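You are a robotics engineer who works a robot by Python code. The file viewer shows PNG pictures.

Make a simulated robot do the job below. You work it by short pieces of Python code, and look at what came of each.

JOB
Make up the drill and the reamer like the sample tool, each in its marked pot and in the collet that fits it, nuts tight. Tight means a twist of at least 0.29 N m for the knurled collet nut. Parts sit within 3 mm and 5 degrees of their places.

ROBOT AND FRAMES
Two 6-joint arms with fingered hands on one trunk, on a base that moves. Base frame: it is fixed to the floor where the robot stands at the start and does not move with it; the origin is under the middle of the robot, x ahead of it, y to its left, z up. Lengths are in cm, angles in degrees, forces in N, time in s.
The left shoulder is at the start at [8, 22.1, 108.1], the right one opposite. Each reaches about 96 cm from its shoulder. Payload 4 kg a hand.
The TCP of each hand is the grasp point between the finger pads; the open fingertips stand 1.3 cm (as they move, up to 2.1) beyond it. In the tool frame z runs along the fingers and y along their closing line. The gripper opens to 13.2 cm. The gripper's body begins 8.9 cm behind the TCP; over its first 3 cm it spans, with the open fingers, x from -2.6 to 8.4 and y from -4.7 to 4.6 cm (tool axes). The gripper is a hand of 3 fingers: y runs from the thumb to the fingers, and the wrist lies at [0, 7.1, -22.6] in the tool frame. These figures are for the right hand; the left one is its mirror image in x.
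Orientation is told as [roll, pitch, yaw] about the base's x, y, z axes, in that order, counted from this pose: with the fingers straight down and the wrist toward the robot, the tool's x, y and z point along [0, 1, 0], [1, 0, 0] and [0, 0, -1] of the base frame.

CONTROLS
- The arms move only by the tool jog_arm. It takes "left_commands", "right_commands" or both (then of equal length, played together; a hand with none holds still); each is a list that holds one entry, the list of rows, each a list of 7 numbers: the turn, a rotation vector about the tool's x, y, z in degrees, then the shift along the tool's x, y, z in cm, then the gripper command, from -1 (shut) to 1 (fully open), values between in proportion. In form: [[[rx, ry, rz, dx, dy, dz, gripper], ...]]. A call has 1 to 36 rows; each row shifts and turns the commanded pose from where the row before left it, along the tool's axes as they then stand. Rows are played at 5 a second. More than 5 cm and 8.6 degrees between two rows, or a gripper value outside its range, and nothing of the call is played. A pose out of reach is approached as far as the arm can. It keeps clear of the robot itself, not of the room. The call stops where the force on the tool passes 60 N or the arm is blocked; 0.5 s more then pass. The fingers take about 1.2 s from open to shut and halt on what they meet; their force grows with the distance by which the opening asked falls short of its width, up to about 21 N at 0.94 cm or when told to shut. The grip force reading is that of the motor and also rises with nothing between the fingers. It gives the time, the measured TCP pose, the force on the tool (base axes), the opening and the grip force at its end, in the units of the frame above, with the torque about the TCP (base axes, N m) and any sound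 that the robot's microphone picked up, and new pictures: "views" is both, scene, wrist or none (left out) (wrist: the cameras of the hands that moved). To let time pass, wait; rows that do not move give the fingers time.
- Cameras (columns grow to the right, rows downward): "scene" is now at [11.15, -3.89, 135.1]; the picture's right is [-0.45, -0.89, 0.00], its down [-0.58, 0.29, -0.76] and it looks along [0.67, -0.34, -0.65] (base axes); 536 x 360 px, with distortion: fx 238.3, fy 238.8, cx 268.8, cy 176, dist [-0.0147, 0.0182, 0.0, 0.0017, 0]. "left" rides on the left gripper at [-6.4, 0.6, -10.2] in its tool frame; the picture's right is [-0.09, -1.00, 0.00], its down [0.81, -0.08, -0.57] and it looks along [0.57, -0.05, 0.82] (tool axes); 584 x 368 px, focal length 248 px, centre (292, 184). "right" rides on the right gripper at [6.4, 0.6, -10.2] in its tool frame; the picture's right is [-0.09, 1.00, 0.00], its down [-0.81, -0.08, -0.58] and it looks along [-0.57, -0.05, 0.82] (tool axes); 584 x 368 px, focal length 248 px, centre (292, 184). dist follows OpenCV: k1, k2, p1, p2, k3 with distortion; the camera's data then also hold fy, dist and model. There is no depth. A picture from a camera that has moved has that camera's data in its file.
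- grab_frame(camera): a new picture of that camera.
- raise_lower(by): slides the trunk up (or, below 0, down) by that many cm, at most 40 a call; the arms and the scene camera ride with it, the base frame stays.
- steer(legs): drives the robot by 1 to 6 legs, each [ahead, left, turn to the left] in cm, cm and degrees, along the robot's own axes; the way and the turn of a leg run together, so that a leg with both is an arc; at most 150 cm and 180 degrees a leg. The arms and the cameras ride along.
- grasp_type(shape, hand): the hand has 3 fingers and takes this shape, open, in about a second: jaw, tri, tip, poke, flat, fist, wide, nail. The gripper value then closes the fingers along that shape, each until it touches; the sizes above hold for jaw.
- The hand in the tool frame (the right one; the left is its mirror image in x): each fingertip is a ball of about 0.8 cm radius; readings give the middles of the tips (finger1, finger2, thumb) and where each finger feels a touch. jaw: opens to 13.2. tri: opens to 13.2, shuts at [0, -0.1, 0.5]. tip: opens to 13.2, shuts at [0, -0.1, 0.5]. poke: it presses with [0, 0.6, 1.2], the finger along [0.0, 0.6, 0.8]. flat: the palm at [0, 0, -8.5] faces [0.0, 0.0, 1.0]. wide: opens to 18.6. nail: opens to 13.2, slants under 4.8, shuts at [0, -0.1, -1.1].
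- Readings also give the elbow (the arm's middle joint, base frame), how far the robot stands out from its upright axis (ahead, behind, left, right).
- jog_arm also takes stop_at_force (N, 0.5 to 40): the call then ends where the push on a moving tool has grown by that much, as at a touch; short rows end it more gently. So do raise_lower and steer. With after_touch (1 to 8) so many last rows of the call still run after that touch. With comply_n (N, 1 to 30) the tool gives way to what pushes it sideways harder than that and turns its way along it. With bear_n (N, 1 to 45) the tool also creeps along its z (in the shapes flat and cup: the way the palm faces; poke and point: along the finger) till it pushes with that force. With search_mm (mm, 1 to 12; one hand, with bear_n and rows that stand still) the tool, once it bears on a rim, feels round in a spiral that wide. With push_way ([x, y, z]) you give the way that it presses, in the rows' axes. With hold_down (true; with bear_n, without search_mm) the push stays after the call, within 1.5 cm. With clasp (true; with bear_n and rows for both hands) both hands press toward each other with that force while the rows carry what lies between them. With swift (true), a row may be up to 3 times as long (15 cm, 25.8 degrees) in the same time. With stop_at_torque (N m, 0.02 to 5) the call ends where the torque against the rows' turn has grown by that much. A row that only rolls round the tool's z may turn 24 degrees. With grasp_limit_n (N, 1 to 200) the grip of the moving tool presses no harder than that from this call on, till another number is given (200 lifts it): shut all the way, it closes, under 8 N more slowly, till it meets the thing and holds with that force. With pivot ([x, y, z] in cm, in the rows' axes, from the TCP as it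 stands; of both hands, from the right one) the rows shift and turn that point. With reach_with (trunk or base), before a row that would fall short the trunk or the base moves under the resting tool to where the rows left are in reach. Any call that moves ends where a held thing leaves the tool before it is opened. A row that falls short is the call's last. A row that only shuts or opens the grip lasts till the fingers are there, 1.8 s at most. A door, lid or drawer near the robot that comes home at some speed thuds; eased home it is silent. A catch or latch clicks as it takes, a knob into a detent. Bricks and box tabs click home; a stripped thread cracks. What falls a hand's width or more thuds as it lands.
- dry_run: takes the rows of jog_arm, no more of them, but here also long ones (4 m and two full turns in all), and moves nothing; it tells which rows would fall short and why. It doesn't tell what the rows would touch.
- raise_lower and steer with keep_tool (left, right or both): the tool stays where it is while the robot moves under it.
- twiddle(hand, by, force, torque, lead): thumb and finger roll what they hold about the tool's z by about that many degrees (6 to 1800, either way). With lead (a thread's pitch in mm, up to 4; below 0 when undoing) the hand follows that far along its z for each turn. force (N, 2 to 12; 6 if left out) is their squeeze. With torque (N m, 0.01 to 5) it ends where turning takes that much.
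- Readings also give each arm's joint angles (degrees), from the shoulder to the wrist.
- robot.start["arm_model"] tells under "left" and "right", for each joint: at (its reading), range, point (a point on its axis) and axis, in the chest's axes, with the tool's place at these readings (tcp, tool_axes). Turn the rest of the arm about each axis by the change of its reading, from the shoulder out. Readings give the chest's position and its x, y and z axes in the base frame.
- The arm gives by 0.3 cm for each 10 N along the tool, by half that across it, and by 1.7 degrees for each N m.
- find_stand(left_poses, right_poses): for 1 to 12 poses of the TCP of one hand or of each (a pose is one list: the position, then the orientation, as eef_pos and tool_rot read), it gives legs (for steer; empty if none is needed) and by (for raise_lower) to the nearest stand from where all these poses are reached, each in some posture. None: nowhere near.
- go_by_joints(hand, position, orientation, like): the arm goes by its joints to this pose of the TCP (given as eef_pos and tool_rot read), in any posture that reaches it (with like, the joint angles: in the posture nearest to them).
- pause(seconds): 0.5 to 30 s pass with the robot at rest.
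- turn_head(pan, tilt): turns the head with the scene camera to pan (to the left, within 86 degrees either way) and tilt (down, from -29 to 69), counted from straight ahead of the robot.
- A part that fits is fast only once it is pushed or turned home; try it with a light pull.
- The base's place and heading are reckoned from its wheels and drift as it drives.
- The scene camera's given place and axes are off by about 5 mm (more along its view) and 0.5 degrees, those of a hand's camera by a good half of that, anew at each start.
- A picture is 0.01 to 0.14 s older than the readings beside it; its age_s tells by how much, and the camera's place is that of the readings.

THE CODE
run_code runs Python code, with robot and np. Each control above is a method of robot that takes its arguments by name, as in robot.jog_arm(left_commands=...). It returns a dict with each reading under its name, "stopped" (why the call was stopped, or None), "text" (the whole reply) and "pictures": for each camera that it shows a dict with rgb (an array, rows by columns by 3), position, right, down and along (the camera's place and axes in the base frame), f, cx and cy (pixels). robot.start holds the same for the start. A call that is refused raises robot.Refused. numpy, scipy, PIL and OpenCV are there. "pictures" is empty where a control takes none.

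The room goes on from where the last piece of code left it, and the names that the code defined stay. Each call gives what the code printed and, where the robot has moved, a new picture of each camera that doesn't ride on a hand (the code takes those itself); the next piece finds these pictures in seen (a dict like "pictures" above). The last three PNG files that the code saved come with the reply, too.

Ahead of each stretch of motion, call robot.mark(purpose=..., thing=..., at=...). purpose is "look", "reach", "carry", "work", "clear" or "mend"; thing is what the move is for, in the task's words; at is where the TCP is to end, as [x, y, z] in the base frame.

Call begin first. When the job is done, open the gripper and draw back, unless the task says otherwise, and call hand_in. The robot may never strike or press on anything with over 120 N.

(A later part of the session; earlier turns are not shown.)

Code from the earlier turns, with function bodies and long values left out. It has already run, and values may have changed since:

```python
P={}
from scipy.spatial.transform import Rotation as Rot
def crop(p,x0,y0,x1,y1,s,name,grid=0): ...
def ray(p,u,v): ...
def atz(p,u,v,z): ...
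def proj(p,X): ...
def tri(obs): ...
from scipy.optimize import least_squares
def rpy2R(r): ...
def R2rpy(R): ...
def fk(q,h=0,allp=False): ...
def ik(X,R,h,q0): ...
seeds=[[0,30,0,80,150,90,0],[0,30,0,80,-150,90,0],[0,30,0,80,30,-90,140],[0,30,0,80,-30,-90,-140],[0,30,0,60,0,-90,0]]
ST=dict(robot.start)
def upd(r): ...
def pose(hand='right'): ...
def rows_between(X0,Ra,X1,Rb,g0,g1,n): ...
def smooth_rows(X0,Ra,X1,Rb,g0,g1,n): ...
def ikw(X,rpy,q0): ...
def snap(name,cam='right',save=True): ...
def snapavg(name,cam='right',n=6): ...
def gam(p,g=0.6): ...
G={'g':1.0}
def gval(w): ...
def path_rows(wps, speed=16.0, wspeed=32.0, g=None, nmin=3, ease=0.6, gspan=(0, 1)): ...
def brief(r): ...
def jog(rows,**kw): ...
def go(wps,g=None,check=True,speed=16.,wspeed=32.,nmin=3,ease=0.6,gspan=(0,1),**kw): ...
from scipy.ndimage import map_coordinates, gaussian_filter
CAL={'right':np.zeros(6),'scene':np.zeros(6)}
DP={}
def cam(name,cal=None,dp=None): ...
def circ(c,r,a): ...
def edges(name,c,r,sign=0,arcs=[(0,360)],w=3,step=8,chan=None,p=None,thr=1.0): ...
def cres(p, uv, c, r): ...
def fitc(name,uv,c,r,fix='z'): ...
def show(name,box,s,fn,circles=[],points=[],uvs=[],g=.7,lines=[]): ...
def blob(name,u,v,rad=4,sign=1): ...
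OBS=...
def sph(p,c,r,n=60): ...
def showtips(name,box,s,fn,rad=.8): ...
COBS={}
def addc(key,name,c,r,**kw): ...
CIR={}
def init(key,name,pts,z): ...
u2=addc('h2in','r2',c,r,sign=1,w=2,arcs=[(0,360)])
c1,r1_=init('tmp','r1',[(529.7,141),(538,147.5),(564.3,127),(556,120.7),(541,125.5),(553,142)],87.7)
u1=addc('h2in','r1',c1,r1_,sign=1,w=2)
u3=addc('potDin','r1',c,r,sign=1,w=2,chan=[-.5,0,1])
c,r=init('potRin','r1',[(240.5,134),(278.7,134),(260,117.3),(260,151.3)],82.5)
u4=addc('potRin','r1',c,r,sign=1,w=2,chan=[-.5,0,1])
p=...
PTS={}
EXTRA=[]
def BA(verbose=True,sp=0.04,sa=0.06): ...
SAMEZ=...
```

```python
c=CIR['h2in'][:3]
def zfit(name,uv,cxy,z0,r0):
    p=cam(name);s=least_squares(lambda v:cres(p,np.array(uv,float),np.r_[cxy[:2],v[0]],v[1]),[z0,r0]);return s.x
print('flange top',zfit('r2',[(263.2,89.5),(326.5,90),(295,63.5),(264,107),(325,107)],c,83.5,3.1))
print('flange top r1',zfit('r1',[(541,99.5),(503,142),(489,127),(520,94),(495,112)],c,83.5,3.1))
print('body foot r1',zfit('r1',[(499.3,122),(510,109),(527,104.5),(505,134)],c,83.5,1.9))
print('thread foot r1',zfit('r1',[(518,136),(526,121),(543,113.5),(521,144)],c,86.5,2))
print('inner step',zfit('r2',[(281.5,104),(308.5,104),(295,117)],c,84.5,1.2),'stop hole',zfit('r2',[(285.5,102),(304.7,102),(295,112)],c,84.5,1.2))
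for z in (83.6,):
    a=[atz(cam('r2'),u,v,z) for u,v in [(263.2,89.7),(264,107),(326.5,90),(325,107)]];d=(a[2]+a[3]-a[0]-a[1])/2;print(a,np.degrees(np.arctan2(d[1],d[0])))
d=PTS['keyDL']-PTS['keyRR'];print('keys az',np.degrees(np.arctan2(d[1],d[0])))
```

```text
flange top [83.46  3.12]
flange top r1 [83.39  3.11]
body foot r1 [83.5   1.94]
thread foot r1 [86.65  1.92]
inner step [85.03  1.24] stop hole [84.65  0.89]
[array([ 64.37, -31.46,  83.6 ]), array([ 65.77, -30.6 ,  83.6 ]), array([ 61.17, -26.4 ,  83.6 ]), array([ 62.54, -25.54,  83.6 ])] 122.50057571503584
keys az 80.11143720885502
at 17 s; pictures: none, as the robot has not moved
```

```python
al_=np.array([-6.4,-0.6,0]);al_=al_/np.linalg.norm(al_)*np.sin(np.radians(35))+[0,0,np.cos(np.radians(35))]
ri_=np.array([-0.6,6.4,0]);ri_/=np.linalg.norm(ri_);MC=np.array([ri_,np.cross(al_,ri_),al_]).T;TC=np.array([6.4,.6,-10.2])
def campose(p):
    C=np.array([p['right'],p['down'],p['along']]).T;R=Rot.from_matrix(C@MC.T).as_matrix();return p['position']-R@TC,R
def pose(hand='right'):
    if hand=='right': return campose(robot.grab_frame(camera='right')['pictures']['right'])
    return np.array(ST[hand+'_eef_pos'],float),rpy2R(ST[hand+'_tool_rot'])
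def pp():
    X,R=pose();print('true',X,R2rpy(R));return X,R
for n in('r1','r2'): P[n]['X'],P[n]['R']=campose(P[n]);print(P[n]['X'],R2rpy(P[n]['R']))
R=rpy2R([0,0,128]);c=CIR['h2in'][:3]
Xg=np.array([c[0],c[1],85.8])-R@[0,0.1,0]
robot.mark(purpose='reach',thing='tool holder',at=Xg.tolist())
go([(Xg+[0,0,6],R),(Xg,R)],g=gval(7),speed=10)
pp();p=snapavg('r3');p['tips']=ST['right_fingertips']
show('r3',(150,60,440,260),4,'a.png',circles=[(c,1.62),([c[0],c[1],83.45],3.12)])
```

```text
[ 56.08 -56.02 102.9 ] [-0.03 -0.12 89.84]
[ 63.22 -29.07  97.56] [ -0.03  -0.16 128.11]
{'stopped': None, 'clock': 18.9, 'eef_pos': [63.6, -28.56, 86.55], 'tool_rot': [-0.3, 2.1, 128.4], 'force': [0.5, -1.5, 16.9], 'ft_torque': [-0.83, -0.8, 0.02], 'opening': 7.41, 'grip_force': 0.2, 'fingertips': [[1.22, 4.46, 0.52], [-1.17, 4.39, 0.51], [0.04, -4.95, 0.38]], 'touch': [None, None, [0.14, -4.76, 0.84]], 'joint angles': [-6.9, -3.2, 0.0, 107.2, 144.8, 80.7, 57.2], "right joints allow a turn about the tool's z of": [50.0, -30.0]}
true [ 63.83 -28.7   86.49] [ -0.43   2.08 128.41]
at 19 s; pictures: scene, a.png
```

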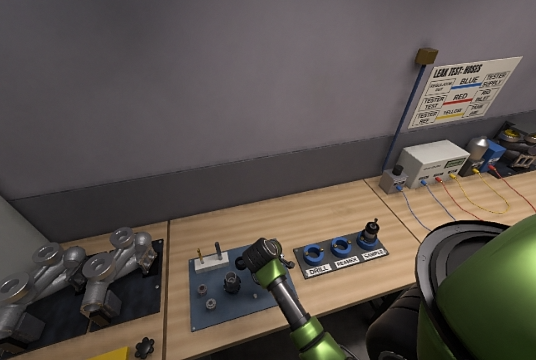

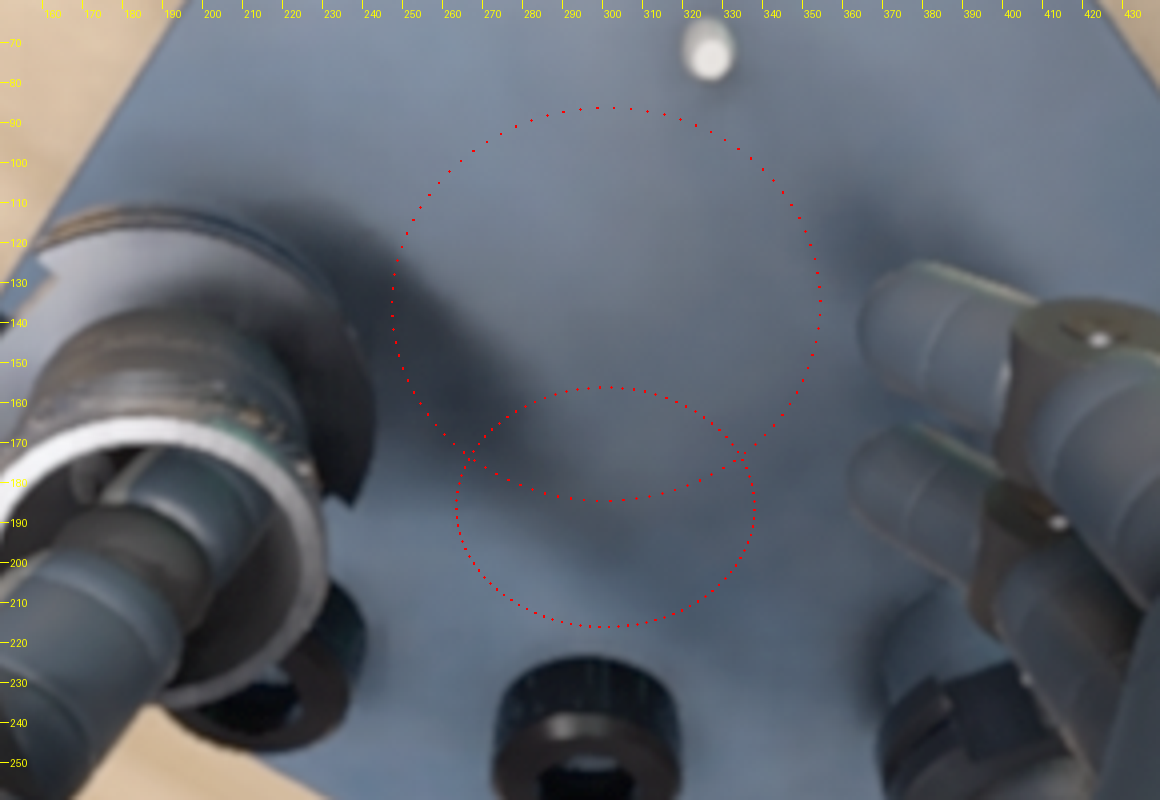

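```python
_pose=pose
pose=lambda hand='right':(P['r2']['X'],P['r2']['R'])
gs=G['g'];G['g']=gval(9)
print(np.array(path_rows([(Xg+[0,0,6],R),(Xg,R)],10,32.,gval(7))))
pose=_pose;G['g']=gs
print(Xg,G)
p=snapavg('s5','scene');crop(gam(p,.7),185,215,320,335,8,'b.png',10)
show('r3',(0,0,584,368),2,'a.png',points=[PTS[k] for k in('peg1','peg2','n1','n2','matBR','blk')])
print({k:v for k,v in ST.items() if k not in('arm_model',) and not k.startswith('left')})
```

```text
[[ 0.05  0.01  0.04 -0.2   0.05  1.3   0.31]
 [ 0.07  0.01  0.05 -0.27  0.07  2.08  0.26]
 [ 0.04  0.01  0.02 -0.13  0.04  2.48  0.21]
 [ 0.    0.    0.    0.    0.    2.49  0.16]
 [ 0.    0.    0.    0.    0.    2.1   0.11]
 [ 0.    0.    0.    0.    0.    1.31  0.06]]
[ 63.58 -28.56  85.8 ] {'g': 0.06060606060606055}
{'stopped': None, 'text': 'clock: 0.0\nleft_eef_pos: [57.36, 40.04, 53.69]\nleft_tool_rot: [10.6, -26.8, -2.5]\nleft_force: [-0.1, 0.1, 0.0]\nleft_ft_torque: [0.0, 0.02, 0.03]\nleft_opening: 13.19\nleft_grip_force: 0.1\nleft_shape: jaw\nleft_fingertips: [[-1.21, 7.43, 0.57], [1.18, 7.34, 0.48], [0.01, -7.5, 0.41]]\nleft_joint angles: [17.2, 14.8, 0.0, 88.2, -13.2, -112.6, -17.9]\nleft_elbow: [20.91, 25.97, 72.76]\nright_eef_pos: [25.66, -22.48, 113.75]\nright_tool_rot: [0.1, 0.1, 0.0]\nright_force: [0.9, 0.4, 0.7]\nright_ft_torque: [-0.05, 0.04, -0.02]\nright_opening: 13.19\nright_grip_force: 0.1\nright_shape: jaw\nright_fingertips: [[1.19, 7.41, 0.5], [-1.2, 7.47, 0.54], [-0.02, -7.57, 0.47]]\nright_joint angles: [0.8, 78.8, 0.0, 130.1, 0.6, 111.2, -0.4]\nright_elbow: [45.42, -22.55, 104.52]\ntrunk travel left (down, up): [-33.4, 50.6]\nrobot x, y, heading: [-0.04, 0.25, -0.0]\nstands out: [65.4, 29.0, 42.4, 29.3]\nchest position: [0.37, 0.02, 108.1]\nchest axes: [[1.0, 0.0, -0.0028], [0.0, 1.0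, -0.0003], [0.0028, 0.0003, 1.0]]\nhead pan, tilt: [-26.8, 40.8]', 'clock': 18.9, 'right_eef_pos': [63.6, -28.56, 86.55], 'right_tool_rot': [-0.3, 2.1, 128.4], 'right_force': [0.5, -1.5, 16.9], 'right_ft_torque': [-0.83, -0.8, 0.02], 'right_opening': 7.41, 'right_grip_force': 0.2, 'right_shape': 'jaw', 'right_fingertips': [[1.22, 4.46, 0.52], [-1.17, 4.39, 0.51], [0.04, -4.95, 0.38]], 'right_joint angles': [-6.9, -3.2, 0.0, 107.2, 144.8, 80.7, 57.2], 'right_elbow': [24.85, -26.79, 104.45], 'trunk travel left (down, up)': [-67.2, 16.8], 'robot x, y, heading': [15.09, -5.05, 0.2], 'stands out': [54.0, 29.0, 47.9, 30.4], 'chest position': [15.22, -4.71, 141.89], 'chest axes': [[1.0, 0.0006, 0.0003], [-0.0006, 1.0, -0.001], [-0.0003, 0.001, 1.0]], 'head pan, tilt': [-26.8, 40.8], 'pictures': {'scene': {'position': array([ 11.15,  -3.89, 135.1 ]), 'right': array([-0.45, -0.89,  0.  ]), 'down': array([-0.58,  0.29, -0.76]), 'along': array([ 0.67, -0.34, -0.65]), 'f': 238.3, 'cx': 268.8, 'cy': 176.0, 'fy': 238.8, 'dist': array([-0.01,  0.02,  0.  ,  0.  ,  0.  ]), 'model': 'radial', 'age_s': 0.054, 'rgb': array([[[ 83,  77,  82],
        [ 82,  75,  81],
        [ 83,  76,  80],
        ...,
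        [101,  93,  96],
        [100,  93,  96],
        [101,  94,  96]],

       [[ 82,  76,  80],
        [ 82,  76,  80],
        [ 84,  78,  81],
        ...,
        [100,  92,  96],
        [101,  93,  96],
        [100,  92,  95]],

       [[ 82,  77,  80],
        [ 82,  76,  79],
        [ 84,  78,  81],
        ...,
        [100,  93,  96],
        [102,  94,  98],
        [100,  91,  95]],

       ...,

       [[ 46,  59,  30],
        [ 49,  61,  33],
        [ 48,  60,  33],
        ...,
        [ 31,  44,  16],
        [ 31,  44,  16],
        [ 31,  44,  17]],

       [[ 47,  59,  32],
        [ 45,  57,  30],
        [ 39,  50,  25],
        ...,
        [ 32,  44,  16],
        [ 31,  44,  15],
        [ 31,  44,  16]],

       [[ 44,  54,  28],
        [ 37,  47,  22],
        [ 30,  40,  17],
        ...,
        [ 32,  45,  16],
        [ 32,  45,  16],
        [ 31,  45,  16]]], shape=(360, 536, 3), dtype=uint8)}, 'right': {'position': array([ 26.3 , -16.  , 123.81]), 'right': array([ 1.  , -0.09, -0.  ]), 'down': array([-0.08, -0.81,  0.58]), 'along': array([-0.05, -0.57, -0.82]), 'f': 247.6, 'cx': 292.0, 'cy': 184.0, 'age_s': 0.034, 'rgb': array([[[ 37,  48,  40],
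        [ 36,  45,  39],
        [ 35,  42,  37],
        ...,
        [ 68,  83, 103],
        [ 69,  84, 105],
        [ 69,  84, 106]],

       [[ 38,  48,  42],
        [ 36,  45,  40],
        [ 36,  44,  39],
        ...,
        [ 70,  85, 105],
        [ 70,  85, 106],
        [ 70,  86, 108]],

       [[ 37,  46,  40],
        [ 35,  44,  39],
        [ 34,  43,  37],
        ...,
        [ 68,  83, 104],
        [ 68,  84, 105],
        [ 69,  86, 107]],

       ...,

       [[ 70,  83,  45],
        [ 71,  84,  46],
        [ 71,  85,  47],
        ...,
        [ 85,  80,  83],
        [ 84,  80,  83],
        [ 84,  80,  82]],

       [[ 70,  84,  46],
        [ 71,  85,  47],
        [ 73,  87,  50],
        ...,
        [ 85,  80,  83],
        [ 84,  80,  82],
        [ 85,  81,  83]],

       [[ 71,  86,  47],
        [ 71,  86,  48],
        [ 74,  87,  52],
        ...,
        [ 85,  80,  84],
        [ 85,  80,  83],
        [ 86,  81,  84]]], shape=(368, 584, 3), dtype=uint8)}, 'left': {'position': array([53.59, 31.94, 61.88]), 'right': array([-0.89, -0.05, -0.46]), 'down': array([-0.36,  0.71,  0.6 ]), 'along': array([ 0.3 ,  0.7 , -0.65]), 'f': 247.6, 'cx': 292.0, 'cy': 184.0, 'age_s': 0.047, 'rgb': array([[[  8,   7,   7],
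        [  8,   6,   6],
        [  9,   8,   8],
        ...,
        [107, 104, 100],
        [106, 104, 100],
        [105, 102,  98]],

       [[  8,   7,   7],
        [  9,   8,   8],
        [  8,   7,   6],
        ...,
        [110, 108, 103],
        [107, 104, 100],
        [110, 107, 103]],

       [[  5,   4,   3],
        [  7,   6,   6],
        [  7,   6,   6],
        ...,
        [104, 102,  97],
        [103, 101,  97],
        [104, 102,  98]],

       ...,

       [[149, 150, 149],
        [149, 150, 148],
        [149, 150, 149],
        ...,
        [ 82,  78,  78],
        [ 81,  76,  76],
        [ 84,  79,  80]],

       [[147, 149, 148],
        [147, 149, 147],
        [148, 150, 148],
        ...,
        [ 83,  79,  79],
        [ 84,  80,  79],
        [ 82,  78,  78]],

       [[149, 150, 150],
        [149, 150, 149],
        [150, 151, 149],
        ...,
        [ 84,  80,  80],
        [ 83,  79,  78],
        [ 83,  79,  79]]], shape=(368, 584, 3), dtype=uint8)}}, "right joints allow a turn about the tool's z of": [50.0, -30.0], 'right_touch': [None, None, [0.14, -4.76, 0.84]]}
at 19 s; pictures: b.png, a.png
```

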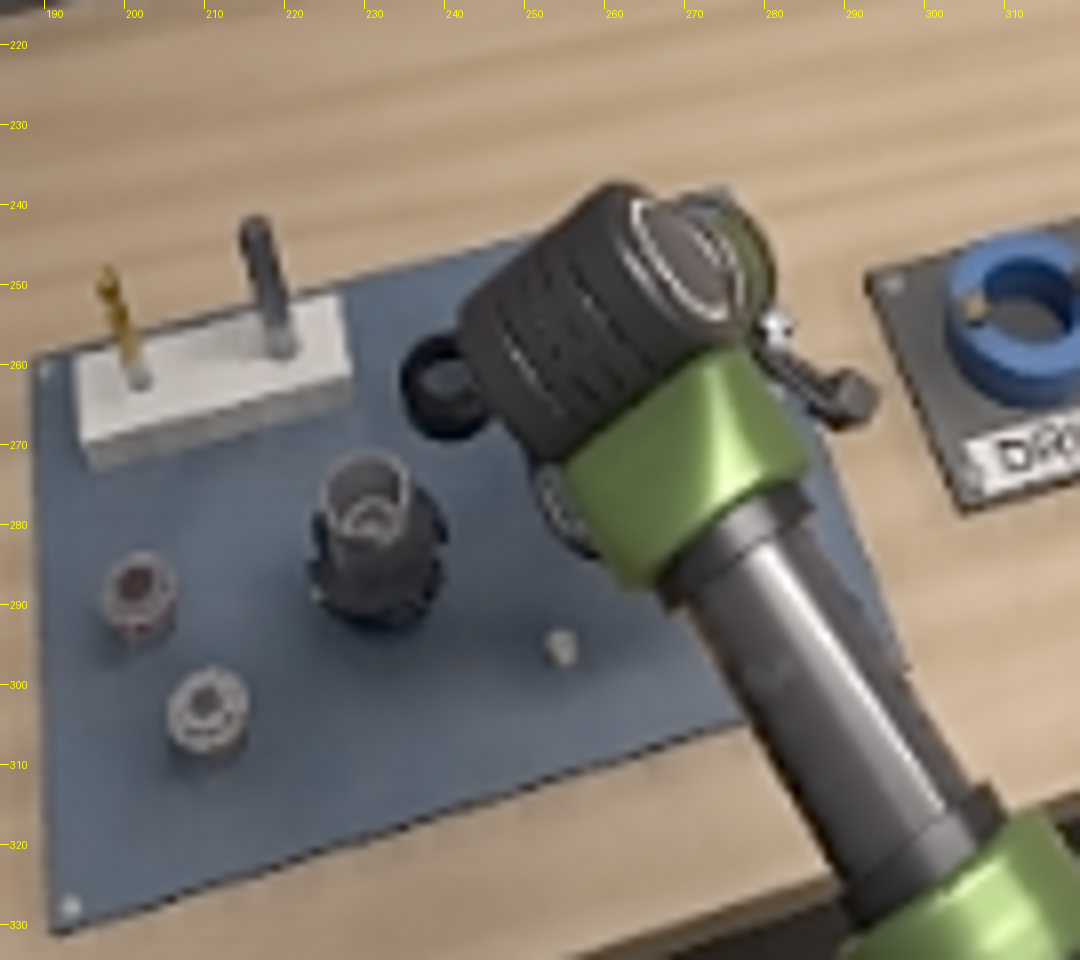

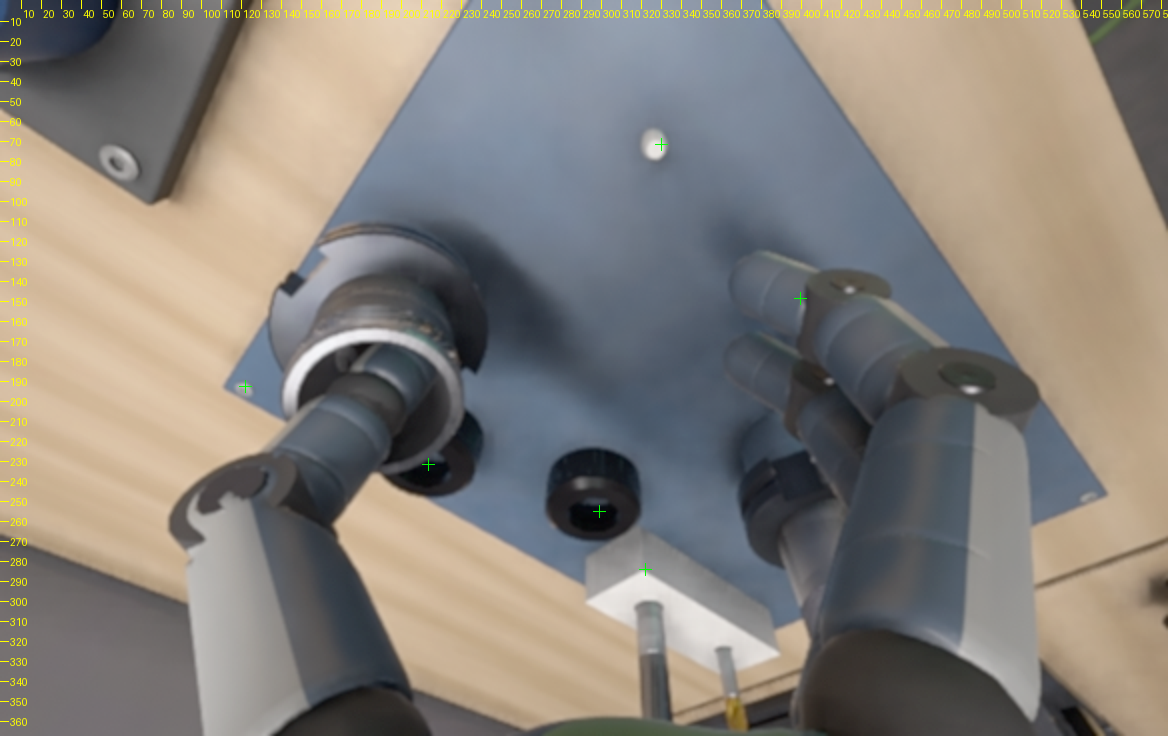

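```python
ST.pop('pictures',None);ST.pop('text',None)
def upd(r):
    for k in [k for k in ST if 'touch' in k]: ST.pop(k)
    for k,v in r.items():
        if k not in('pictures','text'): ST[k]=v
    ST['last']=r.get('text');return r
pts=[(190,171),(148,195),(222.5,200),(205,226),(165,176),(212,179)]
c,r_,e=fitc('r3',pts,[66,-32,88.08],1.62,fix='zr');print(c,e)
uv=edges('r3',c,1.62,sign=1,w=3);c,r_,e=fitc('r3',uv,c,1.62,fix='r');print(c,e)
X,R=P['r3']['X'],P['r3']['R'];print('in tool',R.T@(c-X))
show('r3',(115,100,255,255),7,'a.png',circles=[(c,1.62),([c[0],c[1],c[2]-4.63],3.12)],uvs=uv)
```

```text
[ 67.   -32.36  88.08] 2.0278923660542847
[ 66.83 -32.32  88.26] 1.4521022786427866
in tool [-0.12 -4.76 -1.6 ]
at 19 s; pictures: a.png
```

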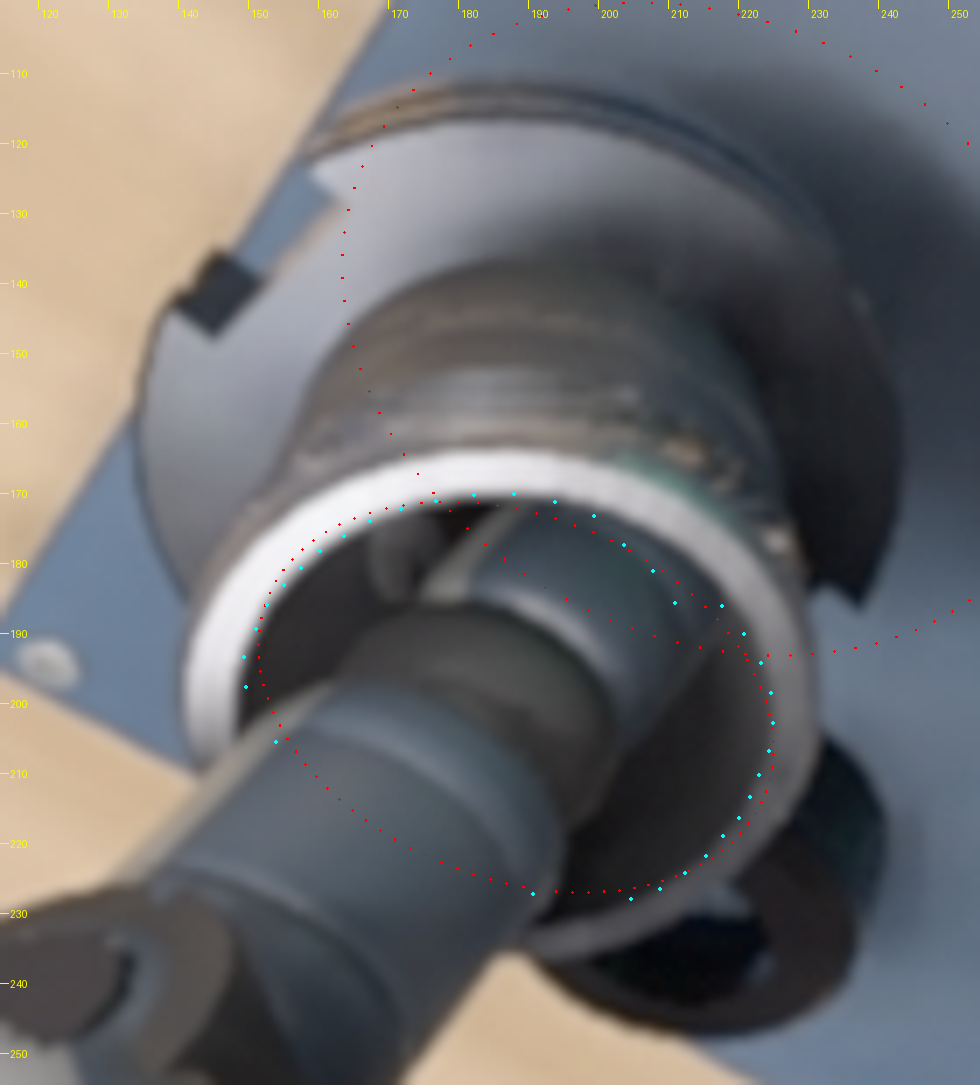

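```python
def circ3(c,ax,r,n=360):
    ax=ax/np.linalg.norm(ax);a=np.cross([0,1.,0],ax);a/=np.linalg.norm(a);b=np.cross(ax,a);t=np.linspace(0,2*np.pi,n)[:,None]
    return c+r*(a*np.cos(t)+b*np.sin(t))
def dist3(p,uv,c,ax,r):
    Q=proj(p,circ3(c,ax,r,181));uv=np.array(uv,float);A=Q[:-1];B=Q[1:]-A
    t=np.clip(((uv[:,None]-A)*B).sum(-1)/(B*B).sum(-1),0,1);E=uv[:,None]-(A+t[...,None]*B);D=np.linalg.norm(E,axis=-1);i=D.argmin(1);k=np.arange(len(uv))
    return D[k,i]*np.sign(E[k,i,0]*B[i,1]-E[k,i,1]*B[i,0])
def fitaxis(p,groups,c0,ax0=(0,0),prior=None):
    # groups: (uv, depth below the top, radius)
    def un(v): ax=np.r_[v[3:5],1.];return v[:3],ax/np.linalg.norm(ax)
    def f(v):
        c,ax=un(v);return np.concatenate([dist3(p,uv,c-ax*d,ax,r) for uv,d,r in groups]+([prior(c,ax)] if prior else []))
    s=least_squares(f,np.r_[c0,ax0],loss='soft_l1',f_scale=.5,x_scale=[1,1,1,.1,.1],diff_step=None);c,ax=un(s.x);return c,ax,np.median(np.abs(s.fun))
p=cam('r3')
gin=[(148.3,202),(151,189),(157,180.5),(172,172),(188,170),(203,174.5),(217.5,186),(224.5,200),(223,210),(215,222),(204.5,228),(194,230.5)]
gout=[(140.7,200),(146,182),(160,170),(185,163.5),(207,167),(224,181),(231,202),(226,218),(212,231),(196,236.5)]
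gfl=[(159,123.5),(175,117.5),(190,116),(205,119),(222,128),(235,143),(243,165),(237.5,186),(139,142),(133.7,162),(140,185)]
c,ax,e=fitaxis(p,[(gin,0,1.62),(gout,0,1.94),(gfl,4.63,3.12)],[66.8,-32.3,88.2],(-.2,.2))
print(c,ax,e,'tilt',np.degrees(np.arccos(ax[2])));print('tool',R.T@(c-X),R.T@ax)
for L in (9.5,10): print('foot',c-ax*L)
uv=np.vstack([proj(p,circ3(c-ax*d,ax,r,60)) for d,r in[(0,1.62),(0,1.94),(4.63,3.12),(10,2.25)]])
show('r3',(115,80,255,255),6,'a.png',uvs=uv)
c2=CIR['h2in'][:3]
print('shank foot r1',zfit('r1',[(471,113),(475,102),(487,93),(473,122)],c2,78.1,2.3))
print('flange foot r1',zfit('r1',[(478.5,118),(483,108),(497,97),(480,126)],c2,81.5,3.1))
for k in ('blk',): print(PTS[k])
print('thumb',X+R@np.array([0.04,-4.95,0.38]))
```

```text
[ 67.12 -32.33  88.07] [-0.32  0.19  0.93] 0.32396245763084314 tilt 21.985582689889313
tool [-0.34 -4.94 -1.4 ] [ 0.13  0.31 -0.94]
foot [ 70.2  -34.1   79.26]
foot [ 70.37 -34.19  78.8 ]
shank foot r1 [78.86  2.61]
flange foot r1 [80.86  2.71]
[ 77.21 -16.3   81.14]
thumb [ 66.88 -32.61  86.29]
at 19 s; pictures: a.png
```

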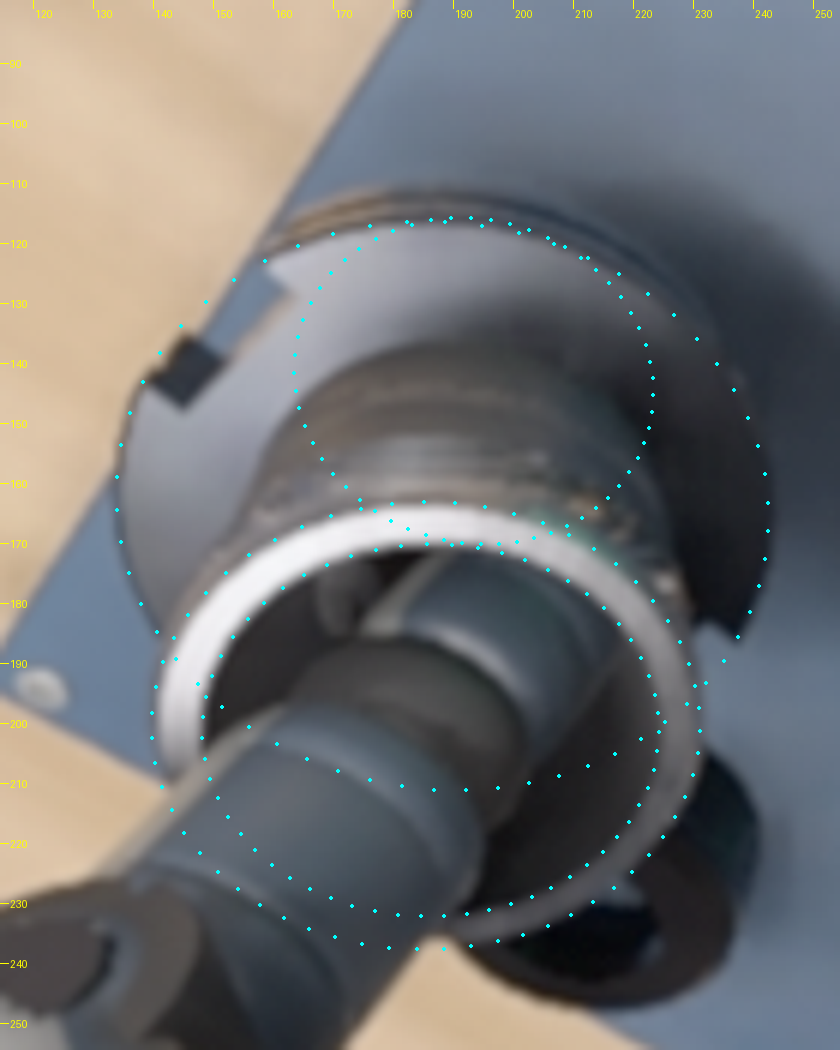

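```python
R=rpy2R([0,0,128])
robot.mark(purpose='mend',thing='tilted tool holder, ease it upright',at=[67.3,-30.6,88])
d=R.T@np.array([1.2,-0.8,1.2])
r=jog([[0,0,0,*(d*w),G['g']] for w in(.15,.25,.3,.3)])
pp();p=snapavg('r4');show('r4',(100,60,330,280),4,'a.png')
```

```text
{'stopped': None, 'clock': 20.4, 'eef_pos': [64.88, -29.71, 87.02], 'tool_rot': [-0.1, 0.8, 128.4], 'force': [2.5, -2.2, 0.8], 'ft_torque': [-0.15, -0.18, 0.03], 'opening': 6.78, 'grip_force': 0.0, 'fingertips': [[1.22, 4.46, 0.52], [-1.17, 4.39, 0.51], [0.05, -4.03, 0.41]], 'touch': [None, None, [0.19, -3.81, 0.91]], 'joint angles': [-4.9, -1.3, 0.0, 106.4, 146.5, 81.3, 54.6], "right joints allow a turn about the tool's z of": [50.0, -30.0]}
true [ 64.84 -29.67  87.09] [ -0.09   0.77 128.5 ]
at 20 s; pictures: scene, a.png
```

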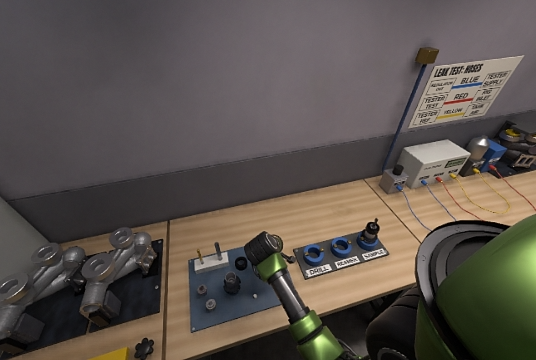

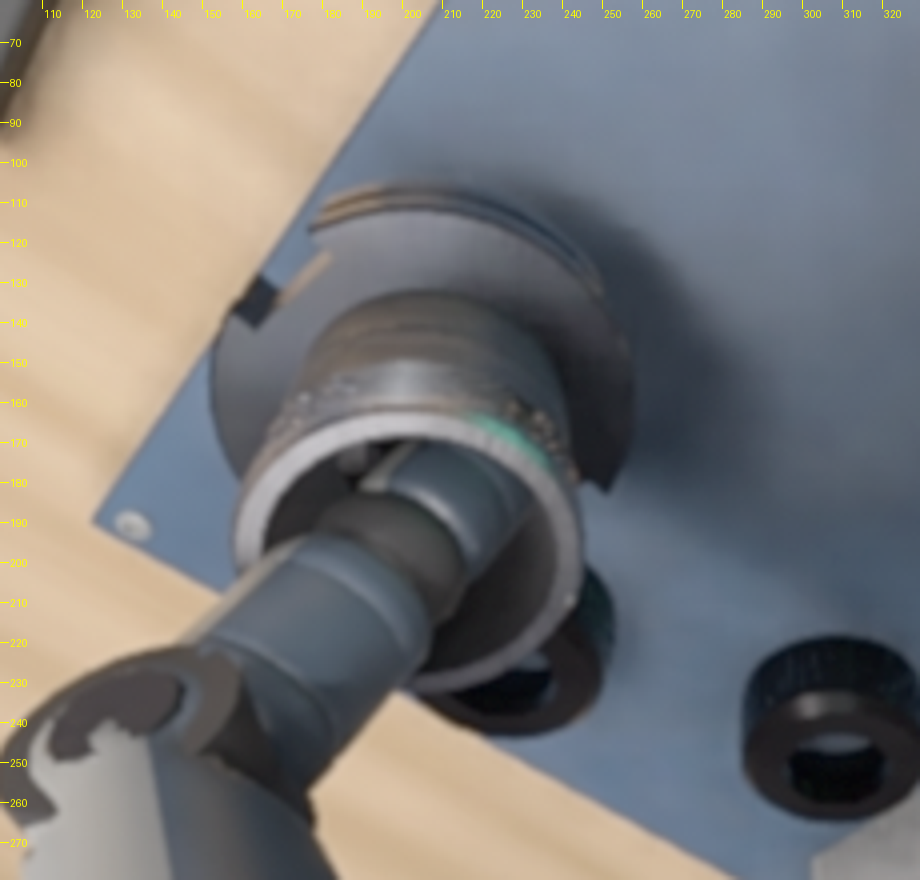

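```python
def edges3(p,c,ax,r,sign=0,w=3,n=48,thr=1.5,arc=None):
    img=p['rgb'].astype(float).mean(2);Q=proj(p,circ3(c,ax,r,n+1))[:-1];t=np.roll(Q,-1,0)-np.roll(Q,1,0)
    nn=np.stack([t[:,1],-t[:,0]],-1);nn/=np.linalg.norm(nn,axis=1)[:,None]
    if np.mean(np.sum(nn*(Q-proj(p,c)),1))<0:nn=-nn
    s=np.arange(-w,w+.01,.1);out=[]
    for u,m in zip(Q,nn):
        if arc and not arc(u): continue
        q=u+s[:,None]*m;v=map_coordinates(img,[q[:,1],q[:,0]],order=3);gr=np.gradient(gaussian_filter(v,3),.1)
        gr=np.abs(gr) if sign==0 else gr*sign;i=np.argmax(gr)
        if 2<i<len(s)-3 and gr[i]>thr: out.append(q[i])
    return np.array(out)
p=cam('r4')
gin=[(165,197),(175,177),(200,169),(225,177),(238.5,197),(230,219),(210,227.5)]
gout=[(157.5,195),(170,172),(200,162.3),(230,172),(245,197),(236,221),(210,233)]
gfl=[(176.5,116.5),(203,111),(230,118),(250,135),(258,160),(251.5,182),(156.5,136),(151.5,155),(158,178)]
c,ax,e=fitaxis(p,[(gin,0,1.62),(gout,0,1.94),(gfl,4.63,3.12)],[67.5,-32.5,88.2],(-.2,.2))
print(c,ax,e,'tilt',np.degrees(np.arccos(ax[2])),'foot',c-ax*10)
X,R_=pose();print('ball',X+R_@np.array(ST['right_fingertips'][2]))
d=R.T@np.array([2.4,-1.2,0.75])
r=jog([[0,0,0,*(d*w),G['g']] for w in(.1,.17,.2,.2,.2,.13)])
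pp();p=snapavg('r5');show('r5',(100,60,330,280),4,'a.png')
```

```text
[ 67.79 -32.77  88.44] [-0.23  0.15  0.96] 0.23602027314038215 tilt 15.628795915107242 foot [ 70.04 -34.25  78.8 ]
ball [ 67.31 -32.86  86.73]
{'stopped': None, 'clock': 22.2, 'eef_pos': [66.97, -30.73, 87.81], 'tool_rot': [0.0, 0.1, 128.3], 'force': [-0.8, -0.4, 0.3], 'ft_torque': [-0.01, 0.03, 0.0], 'opening': 6.95, 'grip_force': 0.1, 'fingertips': [[1.22, 4.46, 0.52], [-1.17, 4.39, 0.51], [0.07, -4.19, 0.42]], 'joint angles': [-2.6, 2.5, 0.0, 103.6, 148.0, 81.4, 52.1], "right joints allow a turn about the tool's z of": [50.0, -20.0]}
true [ 67.11 -30.81  87.81] [ -0.04   0.1  128.37]
at 22 s; pictures: scene, a.png
```

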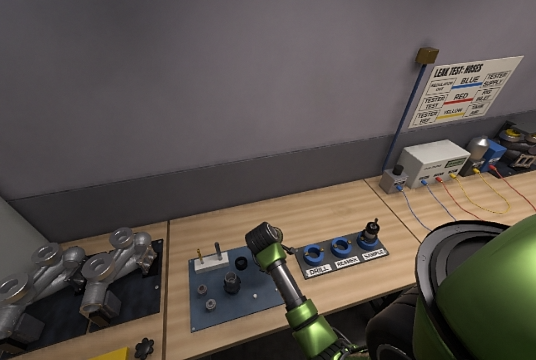

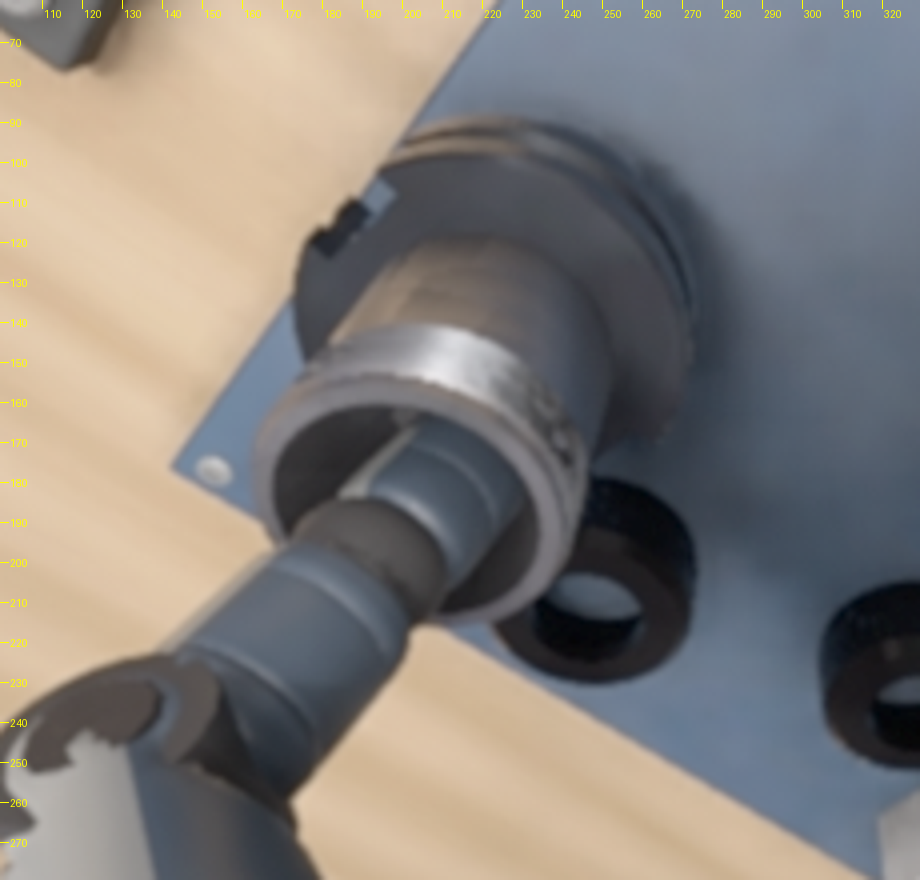

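```python
p=cam('r5')
gin=[(167.7,180),(177,165.5),(200,160.5),(222,170),(234.5,190),(228,206),(212,212.5)]
gfl=[(194,102),(220,97.5),(245,106),(263,124),(270,145),(266,168),(177,118),(173,135),(176,150)]
c,ax,e=fitaxis(p,[(gin,0,1.62),(gfl,4.63,3.12)],[70,-34.2,88.1],(0,0));print(c,ax,e)
gin=edges3(p,c,ax,1.62,sign=1,arc=lambda u:not(u[1]>184 and u[0]<212))
c,ax,e=fitaxis(p,[(gin,0,1.62),(gfl,4.63,3.12)],c,(0,0));print(c,ax,e)
a=[atz(p,u,v,83.45) for u,v in [(194,102),(177,118),(266,168),(198.5,107.5),(182,124)]]
for q in a: print(q,np.degrees(np.arctan2(*(q-c)[[1,0]])),np.linalg.norm((q-c)[:2]))
show('r5',(150,80,290,230),6,'a.png',circles=[(c,1.62),(c-[0,0,4.63],3.12)],uvs=gin)
H2=c.copy()
```

```text
[ 70.25 -34.21  88.13] [ 0.01 -0.    1.  ] 0.16513885799209949
[ 70.22 -34.21  88.19] [ 0. -0.  1.] 0.05124382607577283
[ 68.51 -36.79  83.45] -123.51073780767646 3.096112700091271
[ 70.   -37.32  83.45] -94.06323741790005 3.11231501798312
[ 70.17 -31.01  83.45] 90.99914849777356 3.1986773363209675
[ 68.68 -36.45  83.45] -124.52213921958717 2.7224913744989987
[ 70.21 -36.94  83.45] -90.27317396527542 2.7237266059501923
at 22 s; pictures: a.png
```

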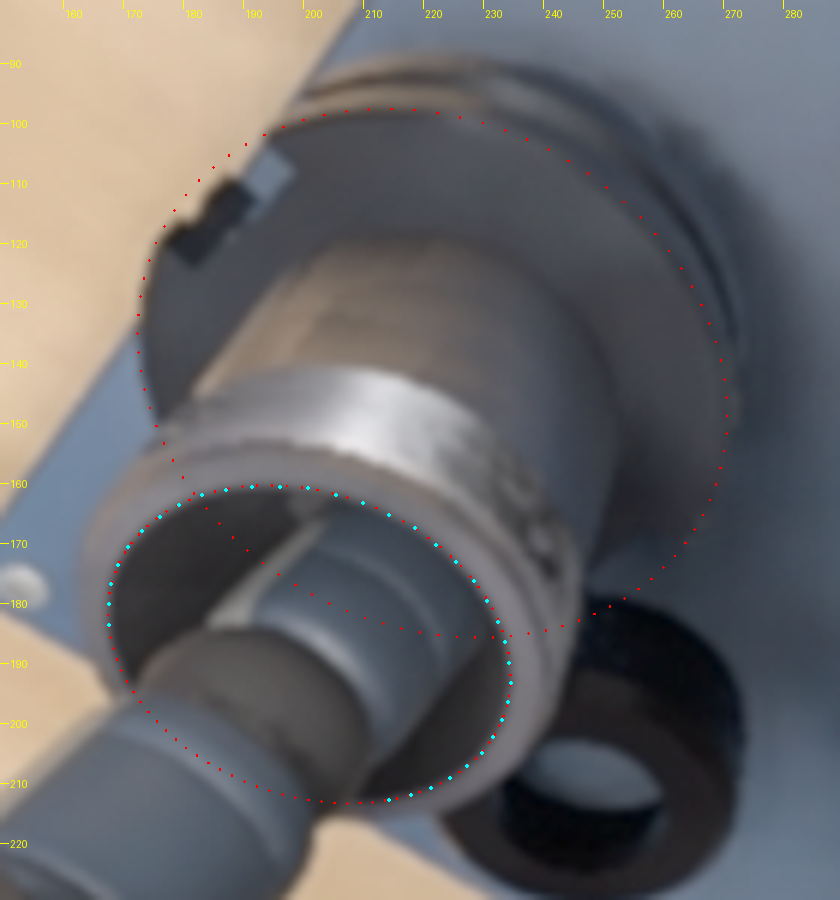

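```python
for X,y in [([70.2,-34.2,92],96),([70.2,-34.2,85.8],96),([70.2,-34.2,94],96),([62.75,-60.7,94],105),([62.75,-60.7,86],105)]:
    q,e=ikw(X,[0,0,y],seeds[0]);print(X,y,q.round(),round(e,2))
X,R_=pose();R=rpy2R([0,0,96])
Xg=np.array([H2[0],H2[1],85.8])-R@[0,0.1,0]
robot.mark(purpose='mend',thing='tool holder, lift the thumb out and come over it again',at=(Xg+[0,0,6]).tolist())
go([(X+[0,0,3.2],R_),(Xg+[0,0,6],R)],g=gval(7.6),speed=8,gspan=(.35,1))
pp();p=snapavg('r6');c=H2
show('r6',(150,40,440,260),4,'a.png',circles=[(c,1.62),(c-[0,0,4.63],3.12)])
```

```text
[70.2, -34.2, 92] 96 [  0.  14.   0.  96. 139. 101.  72.] 0.0
[70.2, -34.2, 85.8] 96 [  0.  13.   0.  87. 140.  94.  79.] 0.0
[70.2, -34.2, 94] 96 [  0.  15.   0.  98. 139. 104.  70.] 0.0
[62.75, -60.7, 94] 105 [ 36.  15.   0.  98. 155.  81.  36.] 0.0
[62.75, -60.7, 86] 105 [ 36.  13.   0.  87. 154.  69.  42.] 0.0
{'stopped': None, 'clock': 24.6, 'eef_pos': [70.16, -34.06, 91.8], 'tool_rot': [0.0, -0.1, 95.7], 'force': [0.0, 0.1, -1.0], 'ft_torque': [0.02, -0.04, -0.01], 'opening': 7.52, 'grip_force': 0.1, 'fingertips': [[1.13, 4.65, 0.47], [-1.18, 4.61, 0.49], [-0.05, -4.63, 0.41]], 'joint angles': [0.2, 13.8, 0.0, 96.2, 139.4, 101.4, 72.6], "right joints allow a turn about the tool's z of": [20.0, -50.0]}
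true [ 70.16 -34.17  91.86] [-0.08 -0.03 95.86]
at 25 s; pictures: scene, a.png
```

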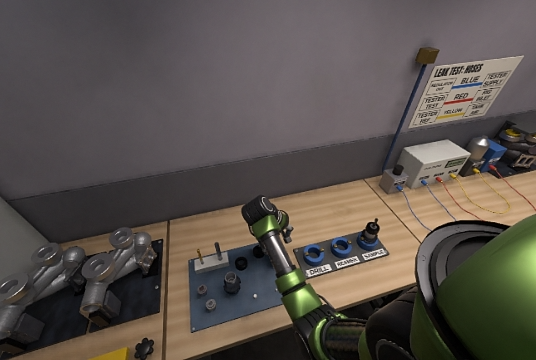

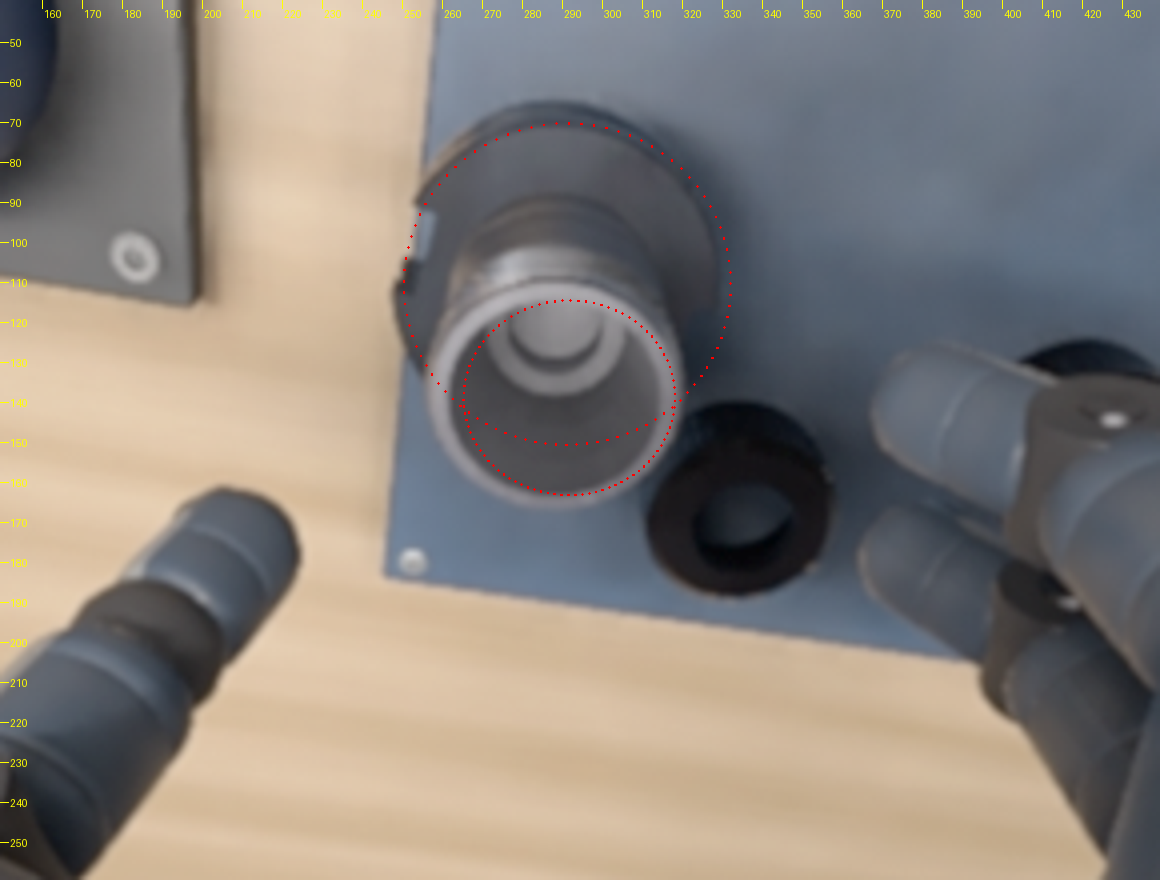

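```python
CIR['h2b']=np.r_[H2,1.62];COBS['h2b']={'r5':gin}
uv=edges('r6',H2+[0,-.2,0],1.62,sign=1,w=3);COBS['h2b']['r6']=uv
def pr(name,k): return proj(cam(name),PTS[k])
for n in('r4','r5','r6'): print(n,{k:pr(n,k).round(1).tolist() for k in('matBR','scrBL','peg2','peg1','blk','n1','n2')})
OBS['matBR'].update(r5=blob('r5',152.5,177,6),r6=blob('r6',252.5,180,5),r4=blob('r4',132.5,190.5,6))
OBS['scrBL'].update(r6=blob('r6',183,103.5,8))
for n in('r4','r5'):
    u,v=pr(n,'scrBL');print(n,blob(n,u,v,11))
print(OBS['matBR'],OBS['scrBL'])
crop(gam(P['r5'],.8),0,0,584,368,2,'a.png',20);crop(gam(P['r6'],.8),0,0,584,368,2,'b.png',20)
```

```text
r4 {'matBR': [134.2, 189.6], 'scrBL': [78.5, 73.5], 'peg2': [347.2, 65.7], 'peg1': [412.3, 141.6], 'blk': [333.1, 278.6], 'n1': [311.1, 249.4], 'n2': [226.9, 227.1]}
r5 {'matBR': [154.3, 175.9], 'scrBL': [105.0, 53.0], 'peg2': [378.7, 42.7], 'peg1': [439.2, 122.0], 'blk': [353.0, 265.5], 'n1': [332.5, 235.3], 'n2': [249.2, 212.5]}
r6 {'matBR': [255.1, 178.5], 'scrBL': [187.2, 102.3], 'peg2': [376.2, -55.2], 'peg1': [483.7, -27.1], 'blk': [466.5, 174.4], 'n1': [427.5, 153.2], 'n2': [339.1, 168.6]}
r4 (np.float64(75.05), np.float64(75.04))
r5 (np.float64(102.52), np.float64(54.22))
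{'r1': (np.float64(399.86), np.float64(199.87)), 'r2': (np.float64(165.08), np.float64(151.46)), 's3': (274.5, 239.8), 'r5': (np.float64(152.76), np.float64(177.44)), 'r6': (np.float64(252.5), np.float64(179.64)), 'r4': (np.float64(131.95), np.float64(192.1))} {'r1': (np.float64(373.74), np.float64(161.9)), 'r2': (np.float64(135.15), np.float64(64.92)), 's3': (np.float64(296.06), np.float64(250.13)), 'r6': (np.float64(183.03), np.float64(103.95))}
at 25 s; pictures: a.png, b.png
```

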